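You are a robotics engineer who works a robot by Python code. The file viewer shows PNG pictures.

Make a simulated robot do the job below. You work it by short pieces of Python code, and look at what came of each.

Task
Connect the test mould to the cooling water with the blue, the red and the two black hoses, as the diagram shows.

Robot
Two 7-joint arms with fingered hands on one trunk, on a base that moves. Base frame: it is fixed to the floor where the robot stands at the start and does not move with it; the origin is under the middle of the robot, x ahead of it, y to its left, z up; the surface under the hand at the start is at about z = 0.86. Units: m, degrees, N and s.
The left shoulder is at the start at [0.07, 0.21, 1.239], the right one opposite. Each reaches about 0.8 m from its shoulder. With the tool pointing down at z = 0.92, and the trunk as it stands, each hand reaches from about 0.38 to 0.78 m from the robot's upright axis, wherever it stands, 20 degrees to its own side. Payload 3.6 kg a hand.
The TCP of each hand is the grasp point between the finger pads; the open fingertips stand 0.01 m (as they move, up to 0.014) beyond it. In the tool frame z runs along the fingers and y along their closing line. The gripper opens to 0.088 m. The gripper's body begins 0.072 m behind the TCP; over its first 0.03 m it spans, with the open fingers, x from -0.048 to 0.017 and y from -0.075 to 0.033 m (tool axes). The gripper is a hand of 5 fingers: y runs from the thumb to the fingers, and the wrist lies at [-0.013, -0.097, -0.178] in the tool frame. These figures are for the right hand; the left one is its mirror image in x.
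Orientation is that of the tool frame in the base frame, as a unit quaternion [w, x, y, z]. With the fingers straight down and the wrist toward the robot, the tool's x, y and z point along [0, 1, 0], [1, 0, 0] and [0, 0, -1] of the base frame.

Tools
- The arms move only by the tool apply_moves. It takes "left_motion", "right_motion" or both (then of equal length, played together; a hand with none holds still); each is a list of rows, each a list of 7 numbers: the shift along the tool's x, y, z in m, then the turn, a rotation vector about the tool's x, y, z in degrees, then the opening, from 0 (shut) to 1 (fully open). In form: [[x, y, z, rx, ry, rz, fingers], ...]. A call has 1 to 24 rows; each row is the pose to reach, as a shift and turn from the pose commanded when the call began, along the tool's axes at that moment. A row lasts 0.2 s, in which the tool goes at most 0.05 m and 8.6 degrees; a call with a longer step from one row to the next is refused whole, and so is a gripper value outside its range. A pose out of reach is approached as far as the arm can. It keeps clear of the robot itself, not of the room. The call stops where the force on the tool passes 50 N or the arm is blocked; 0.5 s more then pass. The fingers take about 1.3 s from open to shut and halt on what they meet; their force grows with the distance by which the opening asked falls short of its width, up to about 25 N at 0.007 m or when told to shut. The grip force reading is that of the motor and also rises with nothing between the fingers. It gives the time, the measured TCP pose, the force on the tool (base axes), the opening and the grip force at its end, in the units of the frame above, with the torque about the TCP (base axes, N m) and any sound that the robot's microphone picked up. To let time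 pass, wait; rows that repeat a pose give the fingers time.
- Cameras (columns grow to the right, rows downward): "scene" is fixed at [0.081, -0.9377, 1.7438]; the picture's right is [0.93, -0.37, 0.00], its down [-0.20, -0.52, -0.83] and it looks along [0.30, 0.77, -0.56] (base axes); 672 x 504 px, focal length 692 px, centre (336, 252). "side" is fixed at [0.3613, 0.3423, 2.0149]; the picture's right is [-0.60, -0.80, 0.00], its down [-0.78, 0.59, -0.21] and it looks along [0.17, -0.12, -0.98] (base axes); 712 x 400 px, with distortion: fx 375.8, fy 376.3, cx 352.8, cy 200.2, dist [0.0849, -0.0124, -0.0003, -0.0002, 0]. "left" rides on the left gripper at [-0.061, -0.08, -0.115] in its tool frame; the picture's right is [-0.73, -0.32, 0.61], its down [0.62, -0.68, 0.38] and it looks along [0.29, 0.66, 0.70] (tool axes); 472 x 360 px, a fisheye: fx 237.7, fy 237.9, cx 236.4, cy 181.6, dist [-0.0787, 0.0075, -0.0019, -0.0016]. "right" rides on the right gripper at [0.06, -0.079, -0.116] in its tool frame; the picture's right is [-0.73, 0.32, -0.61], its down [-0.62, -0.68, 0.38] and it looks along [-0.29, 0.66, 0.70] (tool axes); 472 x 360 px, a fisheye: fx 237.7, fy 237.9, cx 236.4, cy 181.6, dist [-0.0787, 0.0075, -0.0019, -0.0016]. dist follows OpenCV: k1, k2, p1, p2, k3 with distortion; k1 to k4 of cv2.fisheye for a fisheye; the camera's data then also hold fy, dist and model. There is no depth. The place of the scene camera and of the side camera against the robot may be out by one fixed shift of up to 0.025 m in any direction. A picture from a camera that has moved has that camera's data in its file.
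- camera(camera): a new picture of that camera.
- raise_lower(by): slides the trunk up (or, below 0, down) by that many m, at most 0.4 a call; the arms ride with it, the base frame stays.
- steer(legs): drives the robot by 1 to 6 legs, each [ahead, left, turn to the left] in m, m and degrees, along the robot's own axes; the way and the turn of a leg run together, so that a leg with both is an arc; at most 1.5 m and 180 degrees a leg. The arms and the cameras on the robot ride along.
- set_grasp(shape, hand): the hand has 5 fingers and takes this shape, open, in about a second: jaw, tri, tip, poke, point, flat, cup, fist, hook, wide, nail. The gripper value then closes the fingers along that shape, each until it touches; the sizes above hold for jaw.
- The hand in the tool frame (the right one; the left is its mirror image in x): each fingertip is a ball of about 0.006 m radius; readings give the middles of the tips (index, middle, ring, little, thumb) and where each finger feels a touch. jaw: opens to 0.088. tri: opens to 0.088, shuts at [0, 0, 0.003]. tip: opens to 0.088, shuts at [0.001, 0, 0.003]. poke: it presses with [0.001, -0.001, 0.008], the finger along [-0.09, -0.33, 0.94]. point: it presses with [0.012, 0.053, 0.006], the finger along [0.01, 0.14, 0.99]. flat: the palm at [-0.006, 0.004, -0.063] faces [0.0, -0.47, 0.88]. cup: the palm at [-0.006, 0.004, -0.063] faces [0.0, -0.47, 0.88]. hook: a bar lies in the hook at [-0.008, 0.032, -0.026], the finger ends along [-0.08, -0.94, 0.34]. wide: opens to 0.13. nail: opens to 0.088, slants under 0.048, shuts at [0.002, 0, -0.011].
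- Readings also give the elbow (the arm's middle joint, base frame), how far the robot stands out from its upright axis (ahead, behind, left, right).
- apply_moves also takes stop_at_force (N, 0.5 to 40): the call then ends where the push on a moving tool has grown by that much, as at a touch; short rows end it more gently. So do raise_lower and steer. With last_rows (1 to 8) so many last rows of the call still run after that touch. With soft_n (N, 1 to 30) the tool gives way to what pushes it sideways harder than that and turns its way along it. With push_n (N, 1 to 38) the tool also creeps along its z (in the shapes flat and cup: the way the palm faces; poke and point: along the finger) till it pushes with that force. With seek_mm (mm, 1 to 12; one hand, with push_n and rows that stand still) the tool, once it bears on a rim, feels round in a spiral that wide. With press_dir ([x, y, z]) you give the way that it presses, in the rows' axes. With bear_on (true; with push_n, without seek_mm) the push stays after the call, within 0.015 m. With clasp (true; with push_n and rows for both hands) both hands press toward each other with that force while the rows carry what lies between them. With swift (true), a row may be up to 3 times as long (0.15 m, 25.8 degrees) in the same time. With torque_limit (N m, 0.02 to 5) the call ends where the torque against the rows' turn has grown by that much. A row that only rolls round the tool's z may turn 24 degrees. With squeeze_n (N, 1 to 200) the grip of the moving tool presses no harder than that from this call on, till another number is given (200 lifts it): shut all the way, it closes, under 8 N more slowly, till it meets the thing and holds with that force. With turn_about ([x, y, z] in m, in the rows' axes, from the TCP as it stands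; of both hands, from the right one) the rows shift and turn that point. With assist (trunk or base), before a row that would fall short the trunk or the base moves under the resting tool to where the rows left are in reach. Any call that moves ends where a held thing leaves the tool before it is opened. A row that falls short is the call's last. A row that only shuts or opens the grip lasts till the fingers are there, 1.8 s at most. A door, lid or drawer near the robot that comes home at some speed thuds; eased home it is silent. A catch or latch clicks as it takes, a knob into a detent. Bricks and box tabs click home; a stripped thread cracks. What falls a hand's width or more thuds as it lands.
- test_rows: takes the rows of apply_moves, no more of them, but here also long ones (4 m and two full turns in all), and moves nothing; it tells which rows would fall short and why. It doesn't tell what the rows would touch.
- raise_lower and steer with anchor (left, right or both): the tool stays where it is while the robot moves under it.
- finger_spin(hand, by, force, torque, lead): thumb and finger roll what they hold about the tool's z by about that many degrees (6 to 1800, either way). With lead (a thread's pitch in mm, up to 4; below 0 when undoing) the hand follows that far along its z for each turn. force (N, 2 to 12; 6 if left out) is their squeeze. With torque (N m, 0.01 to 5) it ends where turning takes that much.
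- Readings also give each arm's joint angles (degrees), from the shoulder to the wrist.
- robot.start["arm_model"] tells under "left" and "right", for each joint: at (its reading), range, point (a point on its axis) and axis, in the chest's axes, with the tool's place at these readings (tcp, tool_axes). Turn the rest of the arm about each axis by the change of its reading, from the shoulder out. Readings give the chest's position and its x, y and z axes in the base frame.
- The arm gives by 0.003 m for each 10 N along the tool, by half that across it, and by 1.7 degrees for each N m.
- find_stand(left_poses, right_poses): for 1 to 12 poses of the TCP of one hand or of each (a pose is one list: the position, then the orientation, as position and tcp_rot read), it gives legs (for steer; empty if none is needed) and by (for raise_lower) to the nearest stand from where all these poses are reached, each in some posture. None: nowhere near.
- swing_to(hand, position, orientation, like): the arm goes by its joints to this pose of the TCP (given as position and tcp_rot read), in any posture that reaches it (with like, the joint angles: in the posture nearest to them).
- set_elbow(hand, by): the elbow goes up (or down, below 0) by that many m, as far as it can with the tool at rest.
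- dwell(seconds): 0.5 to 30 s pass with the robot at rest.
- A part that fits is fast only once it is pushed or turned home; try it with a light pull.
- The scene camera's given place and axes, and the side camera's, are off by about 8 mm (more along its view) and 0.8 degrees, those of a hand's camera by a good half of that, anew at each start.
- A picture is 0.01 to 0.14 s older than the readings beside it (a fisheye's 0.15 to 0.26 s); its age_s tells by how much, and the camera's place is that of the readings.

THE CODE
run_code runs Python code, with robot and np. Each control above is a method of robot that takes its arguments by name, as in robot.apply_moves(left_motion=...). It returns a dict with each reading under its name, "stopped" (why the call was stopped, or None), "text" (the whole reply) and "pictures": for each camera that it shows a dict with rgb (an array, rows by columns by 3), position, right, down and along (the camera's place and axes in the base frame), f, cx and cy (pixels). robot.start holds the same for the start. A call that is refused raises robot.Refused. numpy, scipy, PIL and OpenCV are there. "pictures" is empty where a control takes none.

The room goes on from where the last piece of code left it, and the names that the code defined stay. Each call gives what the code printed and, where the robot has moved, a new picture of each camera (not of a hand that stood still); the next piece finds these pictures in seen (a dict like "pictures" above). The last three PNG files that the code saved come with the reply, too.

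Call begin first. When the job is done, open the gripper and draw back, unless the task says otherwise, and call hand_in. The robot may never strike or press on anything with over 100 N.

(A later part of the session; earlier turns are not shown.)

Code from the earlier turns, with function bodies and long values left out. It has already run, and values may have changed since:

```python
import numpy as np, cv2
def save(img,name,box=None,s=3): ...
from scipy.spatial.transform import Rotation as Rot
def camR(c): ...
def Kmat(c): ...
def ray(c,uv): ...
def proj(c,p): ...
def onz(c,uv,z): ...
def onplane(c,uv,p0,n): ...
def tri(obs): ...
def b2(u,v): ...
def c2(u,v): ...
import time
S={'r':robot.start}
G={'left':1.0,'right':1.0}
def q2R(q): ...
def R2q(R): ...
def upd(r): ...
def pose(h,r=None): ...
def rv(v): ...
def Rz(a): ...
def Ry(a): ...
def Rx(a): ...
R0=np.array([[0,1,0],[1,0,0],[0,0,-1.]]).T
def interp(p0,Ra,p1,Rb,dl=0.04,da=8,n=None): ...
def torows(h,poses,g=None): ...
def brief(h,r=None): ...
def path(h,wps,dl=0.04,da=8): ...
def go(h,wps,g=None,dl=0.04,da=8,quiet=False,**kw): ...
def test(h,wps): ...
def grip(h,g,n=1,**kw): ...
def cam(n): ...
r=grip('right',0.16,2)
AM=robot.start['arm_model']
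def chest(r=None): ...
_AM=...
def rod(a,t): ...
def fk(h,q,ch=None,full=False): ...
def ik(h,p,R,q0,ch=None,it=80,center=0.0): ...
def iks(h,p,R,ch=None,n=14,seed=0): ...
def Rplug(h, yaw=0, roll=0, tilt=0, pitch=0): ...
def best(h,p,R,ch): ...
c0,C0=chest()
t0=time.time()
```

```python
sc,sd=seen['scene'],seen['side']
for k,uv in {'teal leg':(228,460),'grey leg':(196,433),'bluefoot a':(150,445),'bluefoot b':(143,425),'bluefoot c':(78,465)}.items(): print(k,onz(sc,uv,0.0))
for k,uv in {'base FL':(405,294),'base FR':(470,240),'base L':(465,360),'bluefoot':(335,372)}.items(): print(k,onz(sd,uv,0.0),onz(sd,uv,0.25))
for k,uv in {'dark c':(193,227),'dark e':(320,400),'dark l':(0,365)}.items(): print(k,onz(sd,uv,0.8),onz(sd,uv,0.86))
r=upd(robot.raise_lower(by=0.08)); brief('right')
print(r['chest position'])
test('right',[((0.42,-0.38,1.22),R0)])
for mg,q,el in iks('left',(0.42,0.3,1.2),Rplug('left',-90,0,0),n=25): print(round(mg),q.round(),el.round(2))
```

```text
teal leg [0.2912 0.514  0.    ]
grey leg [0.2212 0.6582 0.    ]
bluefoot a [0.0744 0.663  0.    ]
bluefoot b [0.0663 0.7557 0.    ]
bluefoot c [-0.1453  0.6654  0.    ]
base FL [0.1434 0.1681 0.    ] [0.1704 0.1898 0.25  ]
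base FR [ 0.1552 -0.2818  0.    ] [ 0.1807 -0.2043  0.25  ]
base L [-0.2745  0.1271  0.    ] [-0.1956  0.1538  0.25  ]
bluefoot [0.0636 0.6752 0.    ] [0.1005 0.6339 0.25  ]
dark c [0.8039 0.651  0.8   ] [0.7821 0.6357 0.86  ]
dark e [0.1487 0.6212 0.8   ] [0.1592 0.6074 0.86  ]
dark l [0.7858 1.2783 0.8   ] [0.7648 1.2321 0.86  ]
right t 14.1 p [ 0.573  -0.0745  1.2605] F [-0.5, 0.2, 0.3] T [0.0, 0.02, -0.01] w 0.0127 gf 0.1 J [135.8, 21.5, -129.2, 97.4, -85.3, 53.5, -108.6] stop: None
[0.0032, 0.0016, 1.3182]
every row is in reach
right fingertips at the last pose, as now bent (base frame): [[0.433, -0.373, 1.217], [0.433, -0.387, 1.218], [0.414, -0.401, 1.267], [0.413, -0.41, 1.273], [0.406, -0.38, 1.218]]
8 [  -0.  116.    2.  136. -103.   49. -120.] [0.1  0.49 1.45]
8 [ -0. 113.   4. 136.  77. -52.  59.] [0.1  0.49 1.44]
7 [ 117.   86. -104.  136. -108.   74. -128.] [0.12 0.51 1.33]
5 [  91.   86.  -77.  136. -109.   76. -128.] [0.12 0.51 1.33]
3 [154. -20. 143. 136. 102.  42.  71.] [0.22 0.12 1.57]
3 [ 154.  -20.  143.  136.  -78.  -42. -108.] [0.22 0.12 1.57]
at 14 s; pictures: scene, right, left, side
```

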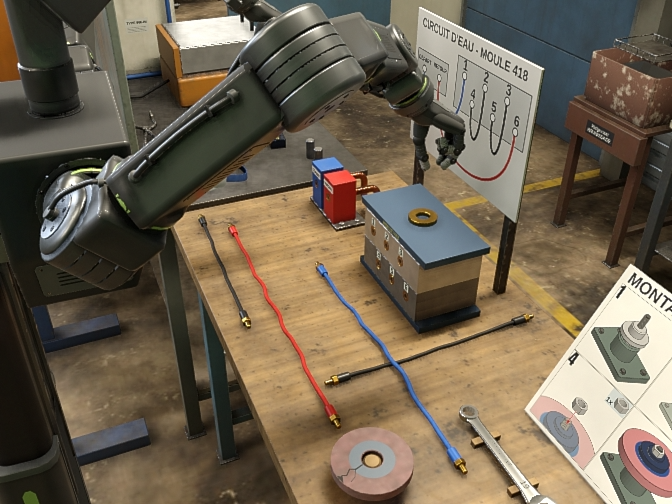

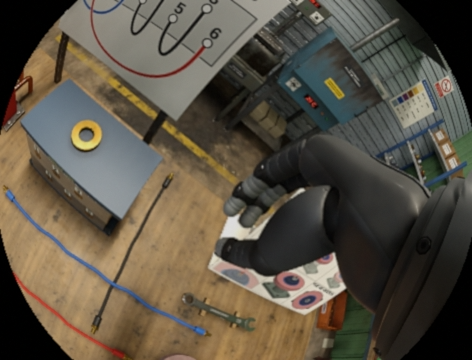

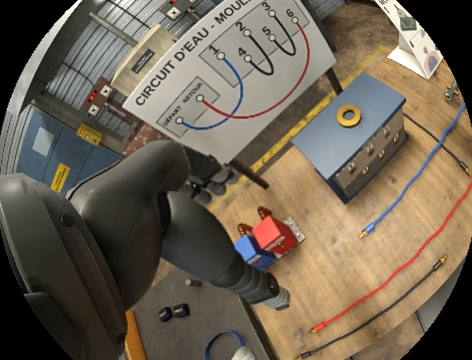

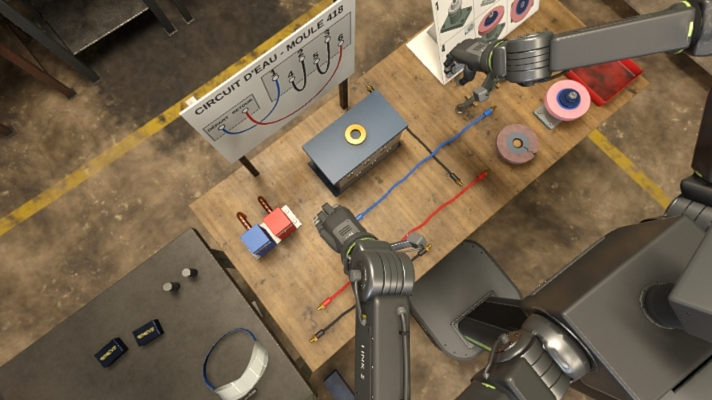

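```python
go('right',[((0.42,-0.38,1.2),R0)])
pt=(0.48,0.28,1.12); Rt=Rplug('left',-90,0,0)
sol=iks('left',pt,Rt,n=25)
for mg,q,el in sol: print(round(mg),q.round(),el.round(2))
q,e,mg=ik('left',np.array(pt),Rt,[100,50,-110,100,-95,55,-100],None,80,0.6); print(q,e,mg)
r=upd(robot.swing_to(hand='left',position=list(pt),orientation=R2q(Rt),like=[float(x) for x in q])); brief('left')
r=upd(robot.set_grasp(shape='tri',hand='left')); r=grip('left',0.3,1); print(r['left_fingertips'])
```

```text
right t 17.2 p [ 0.4189 -0.3813  1.1992] F [-0.7, 0.0, -0.2] T [0.0, -0.02, -0.02] w 0.0127 gf 0.1 J [137.3, 98.5, -122.1, 128.1, -105.2, 74.0, -147.8] stop: None
   err 0.0019 0.11
19 [ 102.   74. -109.  125. -124.   61. -119.] [0.18 0.5  1.34]
19 [-39. 121.  22. 125.  57. -42.  77.] [0.19 0.47 1.44]
16 [ 83.  75. -87. 125.  55. -65.  58.] [0.17 0.5  1.31]
0 [ 134.  -22.  147.  125.  -57.  -44. -114.] [0.3  0.11 1.51]
0 [134. -22. 147. 125. 123.  44.  66.] [0.29 0.11 1.51]
[ 101.9965   74.3347 -108.8343  125.2824 -123.6457   60.8123 -118.8403] 5.028034110534875e-16 18.717617802285716
left t 21.7 p [0.4809 0.2806 1.1204] F [-0.4, 0.3, -0.7] T [0.0, 0.01, 0.01] w 0.0877 gf 0.0 J [91.9, 75.1, -98.9, 125.8, -125.8, 62.5, -119.5] stop: None
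[[-0.006, 0.0191, 0.0039], [0.0069, 0.019, 0.0026], [0.0206, -0.006, -0.0462], [0.0312, -0.007, -0.0525], [0.0005, -0.0198, 0.0023]]
at 25 s; pictures: scene, right, left, side
```

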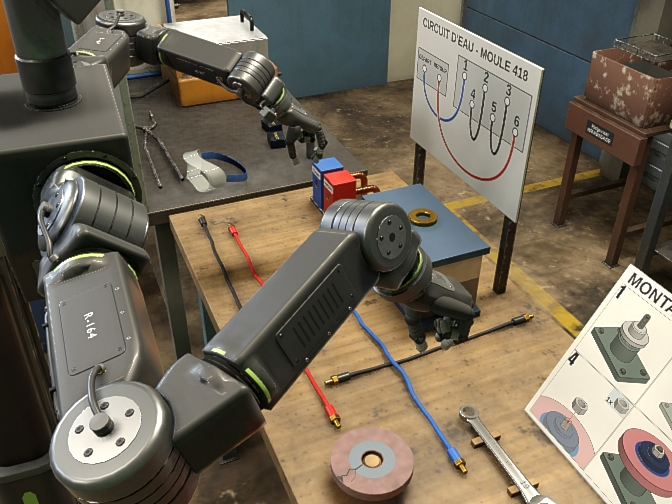

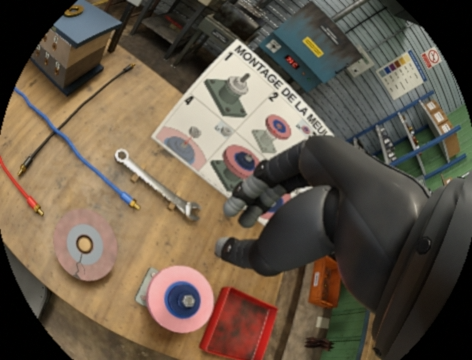

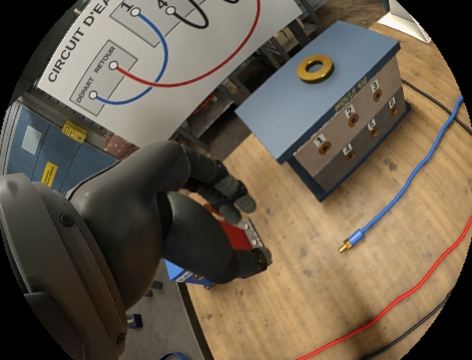

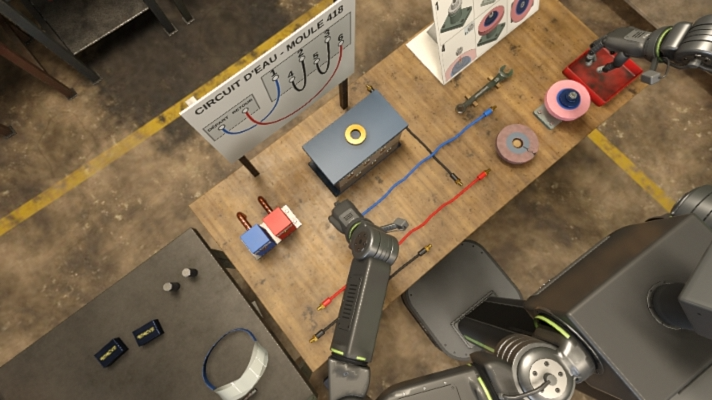

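```python
V={'left':[],'right':[]}
def snap(h,store=True):
    r=upd(robot.dwell(seconds=0.5))
    c=cam(h); p,R=pose(h)
    c=dict(c); c['tp']=p; c['tR']=R; c['hand']=h; c['base']=np.array(S['r']['robot x, y, heading'])
    if store: V[h].append(c)
    return c
c=snap('left'); print(robot.camera(camera='left')['text'])
print('cam in tool',c['tR'].T@(c['position']-c['tp']), c['tR'].T@camR(c))
for p,R in [((0.52,0.22,0.98),Ry(-25)@R0),((0.54,0.14,0.95),Rz(-10)@Ry(-25)@R0),((0.52,0.10,0.96),Rplug('left',-60,20,0))]:
    t=test('left',[(p,R)])
    r=go('left',[(p,R)])
    snap('left')
for i,n in zip((1,2,3),'abc'): save(V['left'][i]['rgb'],n+'.png',None,3)
```

```text
taken
cam in tool [-0.0607 -0.0801 -0.1164] [[-0.7276  0.6218  0.29  ]
 [-0.3219 -0.6827  0.656 ]
 [ 0.6058  0.3839  0.6968]]
left hand would fall short: row 1 (row 1: joint 5 at its end (1 is at the shoulder); short by 0.068 m and 11.0 degrees; another posture of the arm reaches the last pose; with assist the robot looks for a place from which the rows are in reach)
left fingertips at the last pose, as now bent (base frame): [[0.539, 0.213, 0.984], [0.539, 0.227, 0.985], [0.495, 0.241, 1.019], [0.492, 0.251, 1.024], [0.503, 0.22, 0.969]]
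left t 26.6 p [0.5019 0.2445 1.0426] F [0.0, -0.9, -0.3] T [0.01, 0.0, 0.02] w 0.0258 gf 0.1 J [64.8, 68.3, -90.3, 124.9, -163.9, 57.8, -98.5] stop: None
   err 0.0696 11.19
left hand would fall short: row 1 (row 1: joint 5 at its end (1 is at the shoulder); short by 0.142 m and 15.0 degrees; another posture of the arm reaches the last pose; with assist the robot looks for a place from which the rows are in reach)
left fingertips at the last pose, as now bent (base frame): [[0.559, 0.132, 0.951], [0.561, 0.145, 0.952], [0.52, 0.167, 0.986], [0.519, 0.177, 0.991], [0.525, 0.145, 0.935]]
left t 27.8 p [0.5033 0.2426 1.041 ] F [0.8, -0.1, -0.3] T [-0.01, 0.02, -0.02] w 0.0258 gf 0.0 J [52.4, 67.8, -75.9, 125.1, -163.3, 58.7, -104.2] stop: None
   err 0.1420 14.57
every row is in reach
left fingertips at the last pose, as now bent (base frame): [[0.538, 0.104, 0.947], [0.531, 0.117, 0.948], [0.518, 0.125, 1.003], [0.514, 0.135, 1.009], [0.503, 0.092, 0.961]]
left t 30.7 p [0.5196 0.1012 0.958 ] F [-0.6, -0.1, 0.3] T [-0.02, 0.01, -0.01] w 0.0258 gf 0.0 J [71.1, 29.6, -94.6, 90.7, -124.7, 78.4, -82.4] stop: None
   err 0.0024 0.45
at 31 s; pictures: scene, left, side, a.png, b.png, c.png
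```

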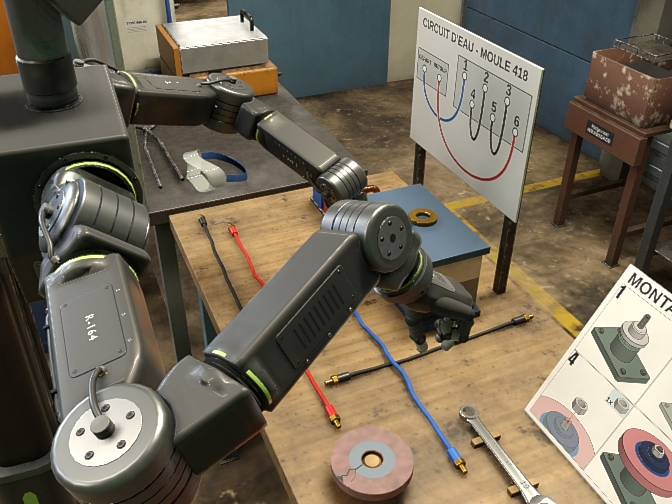

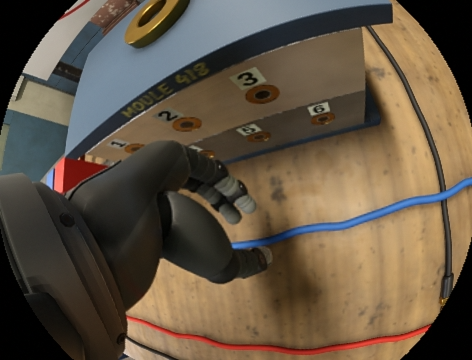

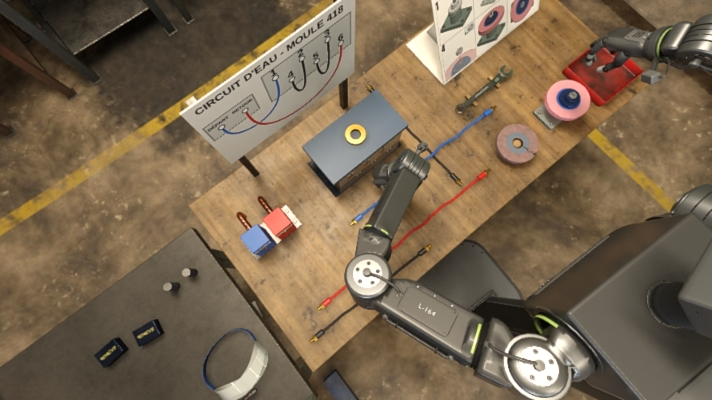

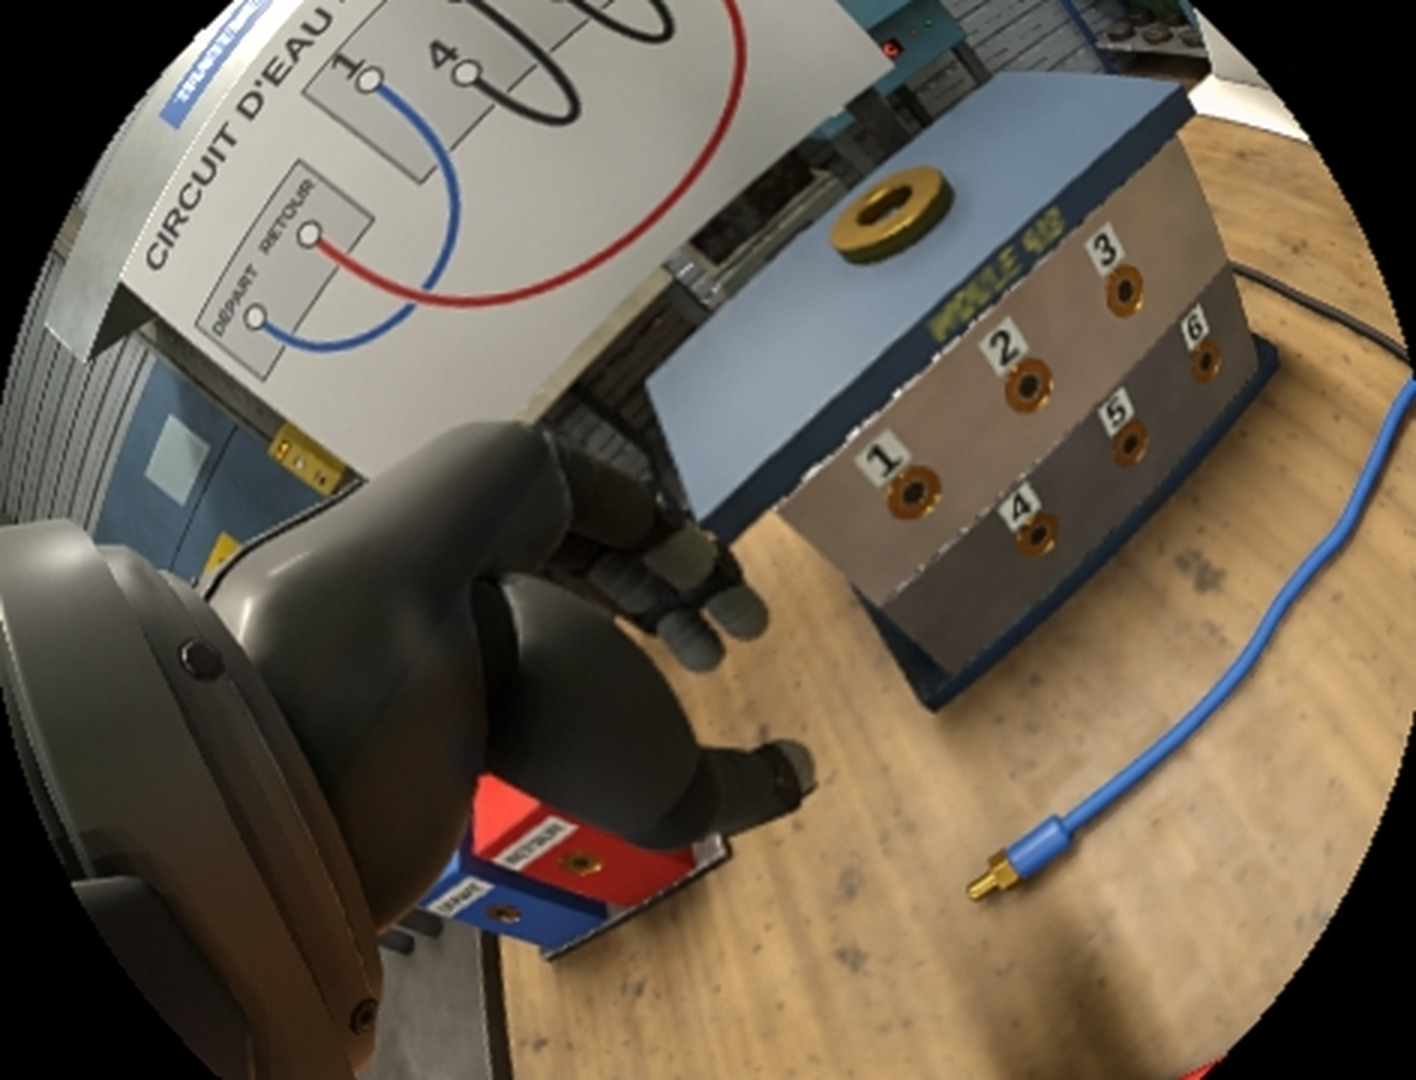

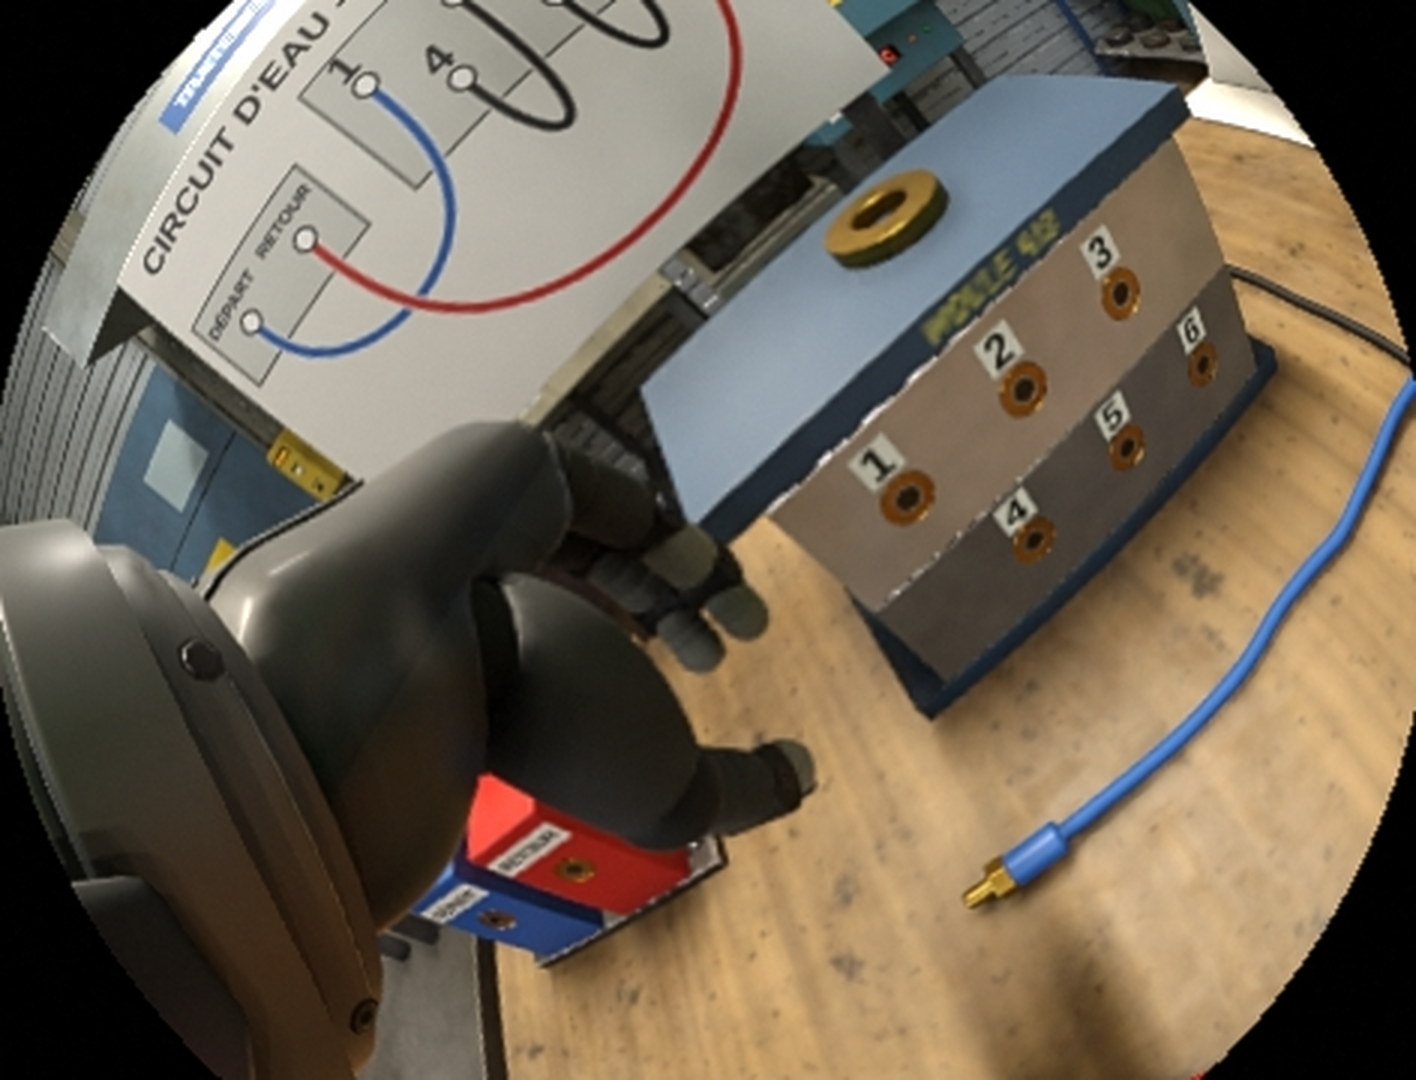

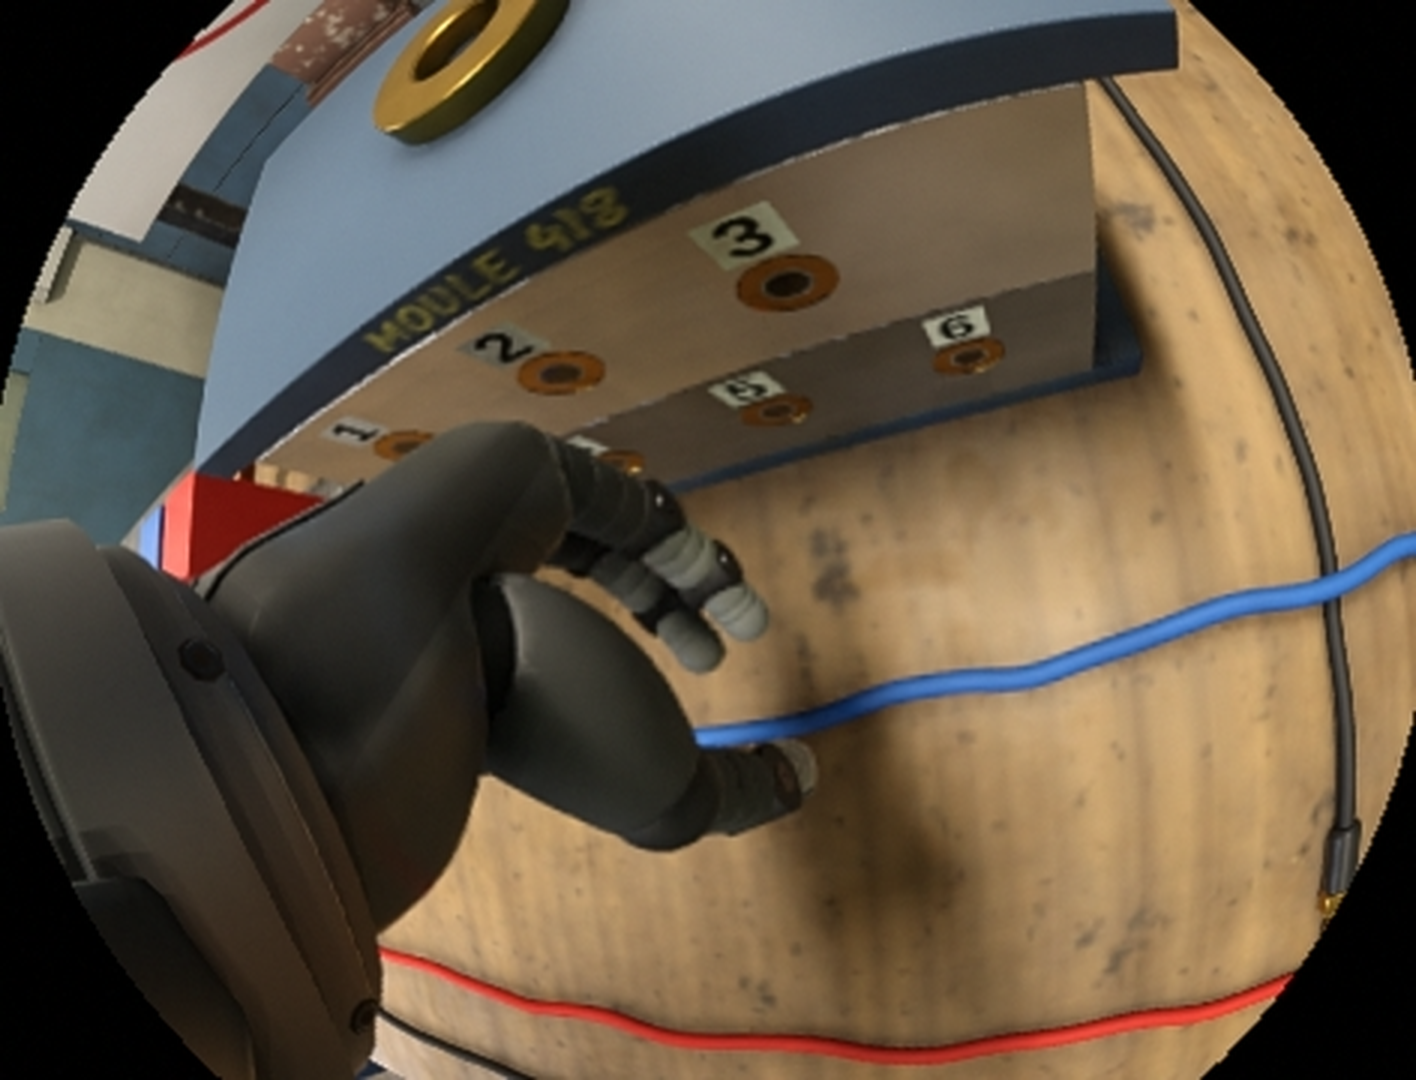

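```python
def ok(h,wps,verbose=True):
    p,R=pose(h); ps=[]
    for p1,R1 in wps:
        p1=np.array(p1,float); R1=R if R1 is None else R1
        ps+=interp(p,R,p1,R1,0.5,40); p,R=p1,R1
    t=robot.test_rows(**{h+'_motion':torows(h,ps)})['text']
    good=t.startswith('every row')
    if not good and verbose: print('NOT OK:',t.split('\n')[0])
    return good
def sgo(h,wps,**kw):
    if not ok(h,wps): return None
    return go(h,wps,**kw)
views=[((0.50,0.14,0.96),Rplug('left',-30,30,5)),((0.46,0.14,0.95),Rplug('left',0,38,10)),((0.47,0.06,0.97),Rplug('left',0,38,5)),((0.48,0.22,0.95),Rplug('left',-45,25,5)),((0.50,0.32,0.96),Rplug('left',-75,10,0)),
((0.49,0.50,0.98),Rplug('left',-70,5,0)),((0.48,0.54,0.95),Rplug('left',-50,15,0)),((0.47,0.47,0.94),Rplug('left',0,28,8)),((0.48,0.47,0.95),Rplug('left',-35,22,5)),((0.44,0.38,0.98),Rplug('left',-110,0,0)),((0.42,0.25,0.98),Rplug('left',-140,0,0))]
for p,R in views:
    r=sgo('left',[(p,R)],quiet=True)
    if r is not None and not r['stopped']: snap('left')
print(len(V['left']))
def sheet(cs,name,cols=3,s=1):
    ims=[c['rgb'] if isinstance(c,dict) else c for c in cs]
    while len(ims)%cols: ims.append(np.zeros_like(ims[0]))
    save(np.vstack([np.hstack(ims[i:i+cols]) for i in range(0,len(ims),cols)]),name,None,s)
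sheet(V['left'][4:],'a.png')
```

```text
15
at 55 s; pictures: scene, left, side, a.png
```

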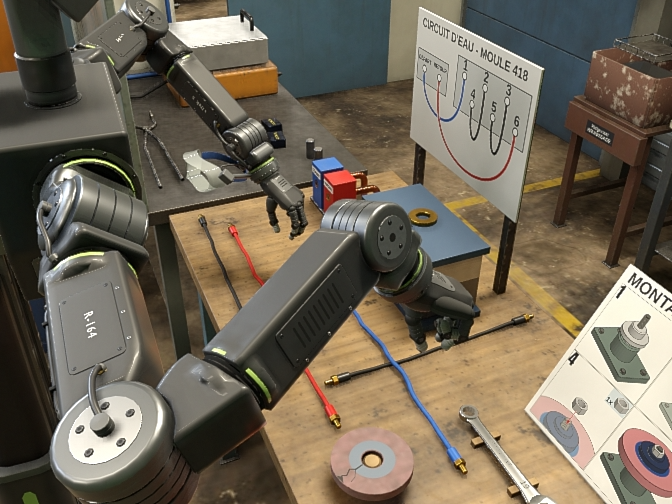

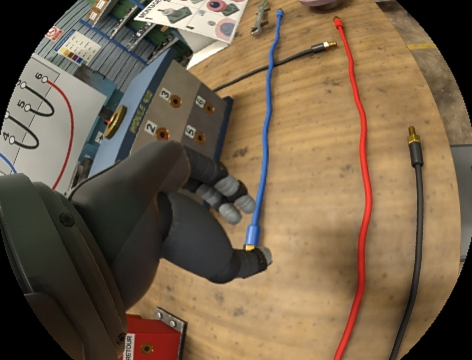

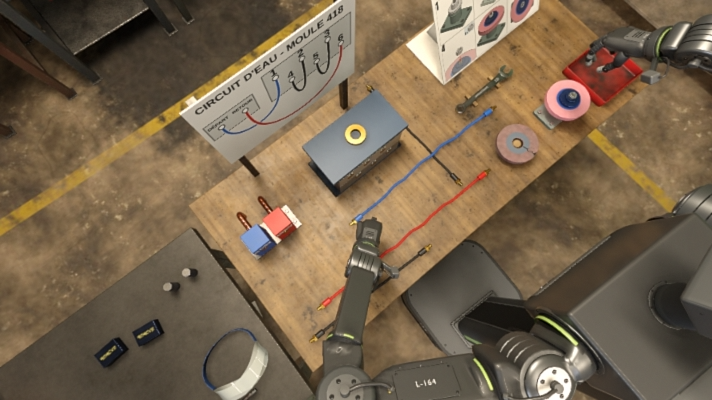

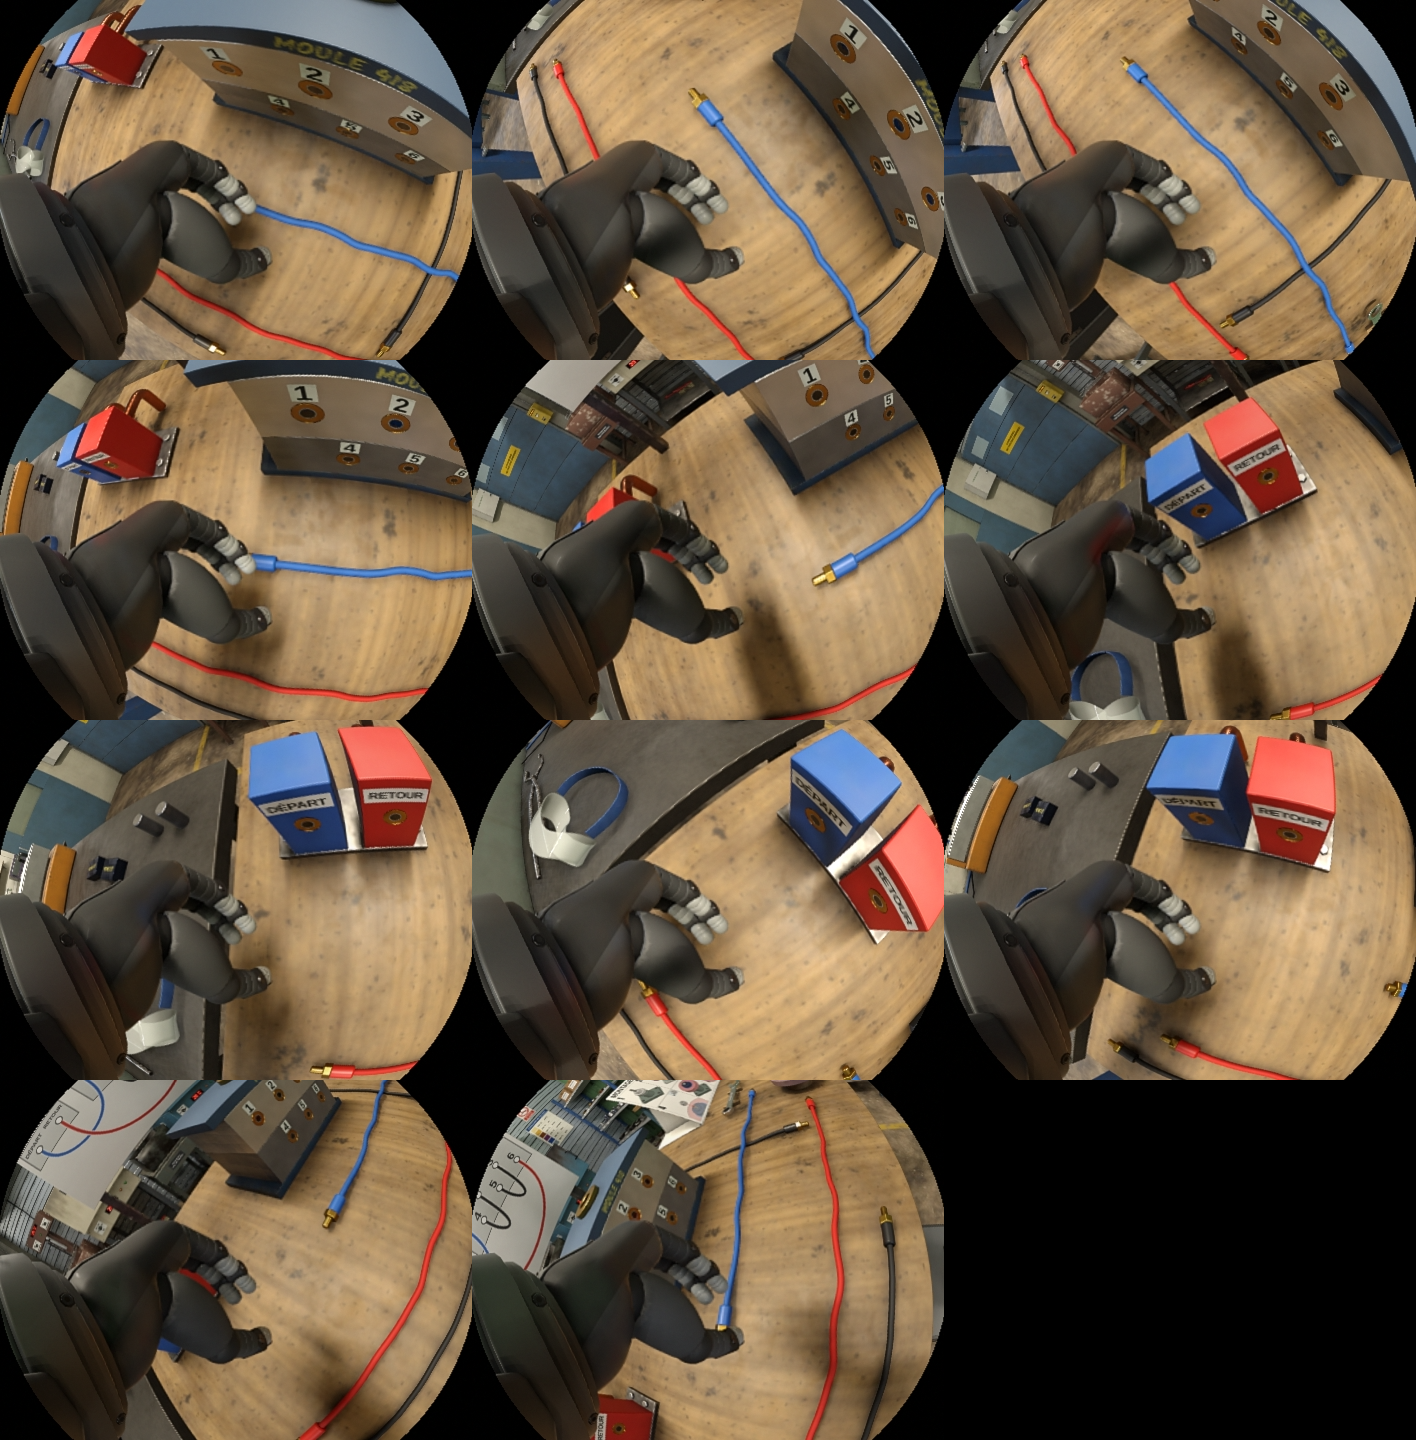

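```python
for c in V['left']: print(c['tR'].T@(c['position']-c['tp']), np.degrees(Rot.from_matrix((V['left'][0]['tR'].T@camR(V['left'][0])).T@c['tR'].T@camR(c)).as_rotvec()))
sgo('left',[((0.45,0.50,1.12),Rplug('left',-100,0,0))])
grip('right',0.3)
views=[((0.48,-0.2,1.10),Rplug('right',90,0,0)),((0.48,-0.12,0.98),Rplug('right',90,0,0)),((0.50,-0.06,0.96),Rplug('right',70,15,0)),((0.50,0.02,0.96),Rplug('right',55,25,5)),((0.48,0.02,0.95),Rplug('right',30,35,5)),((0.47,0.0,0.95),Rplug('right',0,45,5)),((0.48,-0.08,0.96),Rplug('right',0,38,8)),
((0.46,-0.05,0.98),Rplug('right',80,10,0)),((0.44,0.03,0.98),Rplug('right',115,0,0)),((0.42,-0.02,0.98),Rplug('right',140,0,0)),((0.48,0.12,1.0),Rplug('right',110,0,0))]
for p,R in views:
    r=sgo('right',[(p,R)],quiet=True)
    if r is not None and not r['stopped']: snap('right')
print(len(V['right']))
sheet(V['right'],'a.png')
```

```text
[-0.0607 -0.0801 -0.1164] [0. 0. 0.]
[-0.0602 -0.0804 -0.115 ] [ 0.0222 -0.2926  0.183 ]
[-0.0599 -0.0802 -0.1145] [ 0.1853 -0.0415  0.0272]
[-0.0614 -0.0795 -0.1147] [-0.0153 -0.1222  0.1106]
[-0.0594 -0.0795 -0.1171] [0.1949 0.0192 0.1379]
[-0.0606 -0.0791 -0.115 ] [0.036  0.116  0.1572]
[-0.0613 -0.0775 -0.1164] [-0.1995 -0.0401  0.1387]
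[-0.0611 -0.0788 -0.115 ] [-0.1195  0.0274 -0.0202]
[-0.0612 -0.0808 -0.116 ] [-0.0174 -0.1158 -0.0245]
[-0.0602 -0.0803 -0.1169] [ 0.1185 -0.0837 -0.0411]
[-0.0589 -0.0798 -0.1157] [ 0.0945 -0.0349 -0.0218]
[-0.0605 -0.0786 -0.1151] [ 0.065  -0.153   0.1965]
[-0.0607 -0.0795 -0.1134] [ 0.0643 -0.0985  0.273 ]
[-0.0612 -0.0783 -0.1139] [ 0.058  -0.0573  0.2445]
[-0.0608 -0.0779 -0.1149] [ 0.0362 -0.0394  0.1019]
NOT OK: left hand would fall short: row 1 (row 1: joint 3, 7 at its end (1 is at the shoulder); short by 0.292 m and 39.0 degrees; another posture of the arm reaches the last pose; with assist the robot looks for a place from which the rows are in reach)
right t 57.6 p [ 0.4809 -0.1961  1.1004] F [-0.3, 0.0, 0.0] T [-0.02, -0.01, 0.02] w 0.0237 gf 0.0 J [111.5, 56.4, -124.5, 128.0, -130.2, 61.2, -94.9] stop: None
   err 0.0040 0.23
right t 77.8 p [0.4762 0.1179 0.998 ] F [0.7, 0.0, -1.0] T [0.01, 0.01, -0.03] w 0.0237 gf 0.1 J [83.0, 3.9, -109.5, 94.3, -138.5, 64.4, -91.5] stop: None
   err 0.0048 0.33
11
at 78 s; pictures: scene, right, side, a.png
```

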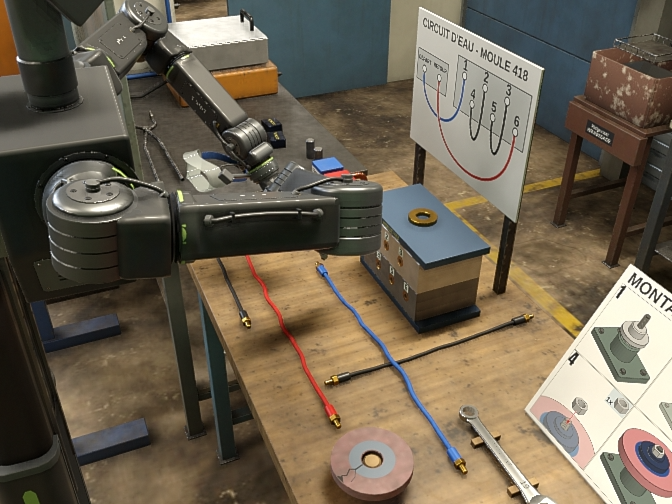

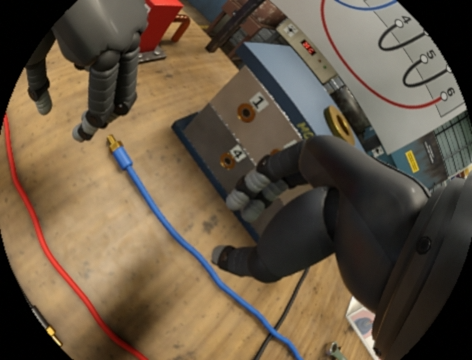

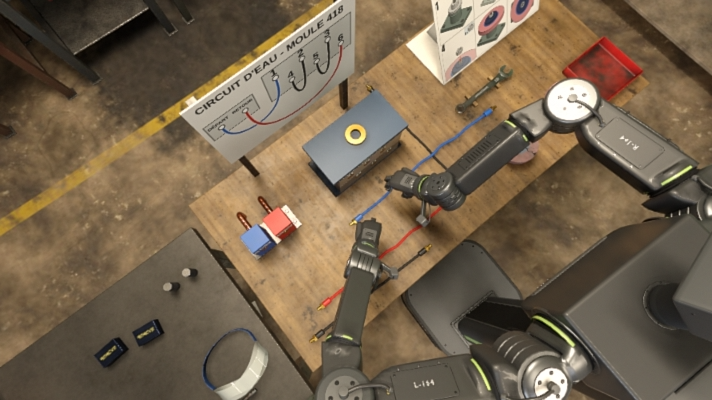

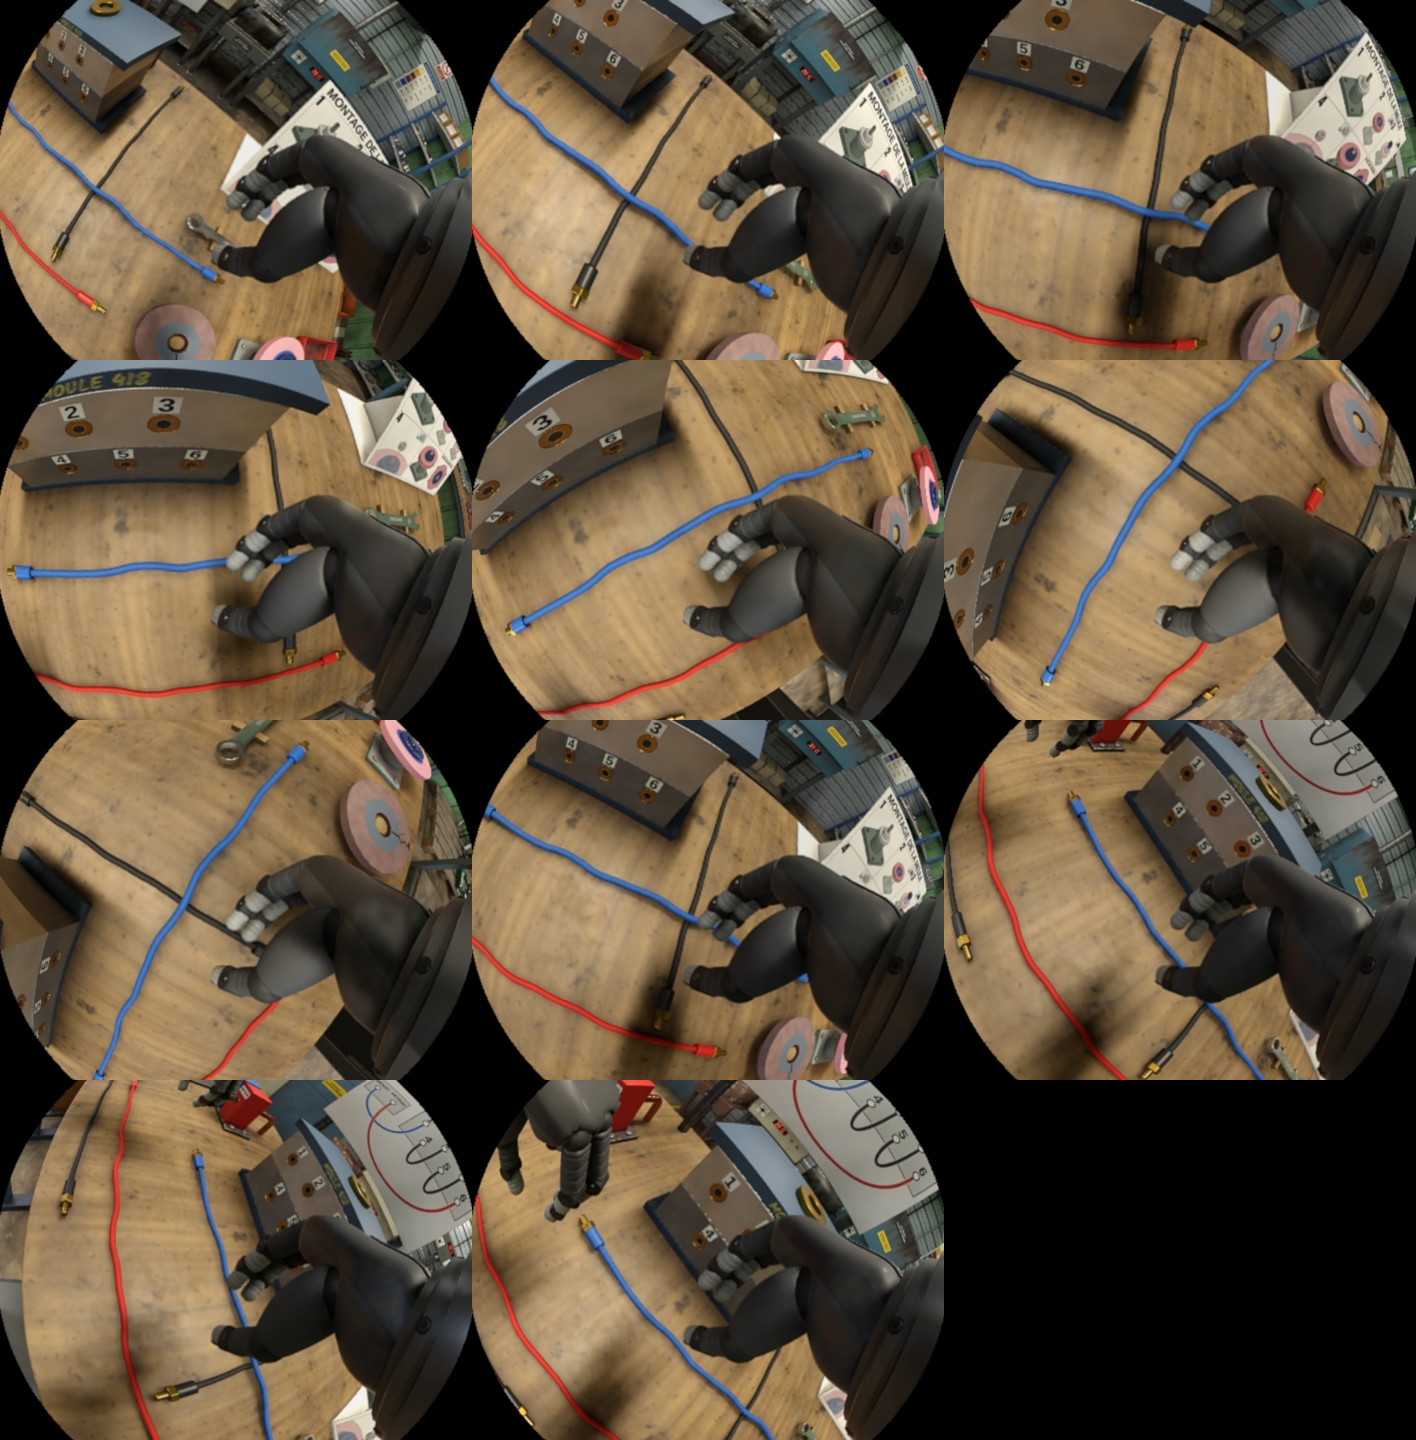

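```python
def sgo(h,wps,**kw):
    if not ok(h,wps): raise RuntimeError('not in reach')
    r=go(h,wps,**kw)
    return r
def handmask(h):
    m=np.zeros((360,472),np.uint8); cv2.circle(m,(236,181),228,1,-1)
    poly=np.array([(0,165),(60,170),(110,150),(165,132),(200,140),(245,175),(265,205),(280,250),(275,275),(230,292),(170,275),(135,310),(135,360),(0,360)])
    if h=='right': poly=np.c_[472-poly[:,0],poly[:,1]]; poly[:,0]-=4
    cv2.fillPoly(m,[poly.astype(np.int32)],0); return m
HM={h:handmask(h) for h in ('left','right')}
def warp(c,o,u,v,nu,nv,mask=False,img=None):
    U,Vv=np.meshgrid(np.arange(nu),np.arange(nv))
    pts=np.array(o)+U.reshape(-1,1)*np.array(u)+Vv.reshape(-1,1)*np.array(v)
    uv=proj(c,pts).astype(np.float32); mx,my=uv[:,0].reshape(nv,nu),uv[:,1].reshape(nv,nu)
    im=cv2.remap(c['rgb'] if img is None else img,mx,my,cv2.INTER_CUBIC)
    if not mask: return im
    m=cv2.remap(HM[c['hand']],mx,my,cv2.INTER_NEAREST)
    d=pts-c['position']; dist=np.linalg.norm(d,axis=1)
    return im,m,dist.reshape(nv,nu)
ALL=[c for i,c in enumerate(V['left']) if i!=2]+V['right']
def tabwarp(c,z):
    im,m,dist=warp(c,(0.85,0.6,z),(0,-0.001,0),(-0.001,0,0),1000,600,True)
    f=im.astype(np.float32)+1
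    fb=cv2.GaussianBlur(f,(0,0),2)
    wood=(fb[...,0]/fb[...,1]>1.08)&(fb[...,0]/fb[...,1]<1.55)&(fb[...,1]/fb[...,2]>1.15)&(fb[...,1]/fb[...,2]<2.2)&(fb[...,0]>60)
    m=(m>0)&wood&(dist<0.42)
    m[:255,340:660]=0; m[:270,60:250]=0
    g=np.log(f.mean(2)); g=cv2.GaussianBlur(g,(0,0),1.2)-cv2.GaussianBlur(g,(0,0),6)
    m=cv2.erode(m.astype(np.uint8),np.ones((9,9),np.uint8))
    return im,g*m,m
TW=[tabwarp(c,0.86) for c in ALL]
sheet([np.clip(128+TW[i][1]*900,0,255).astype(np.uint8) for i in (1,3,4,6,16,22)],'a.png',2,0.8)
```

```text
at 78 s; pictures: a.png
```

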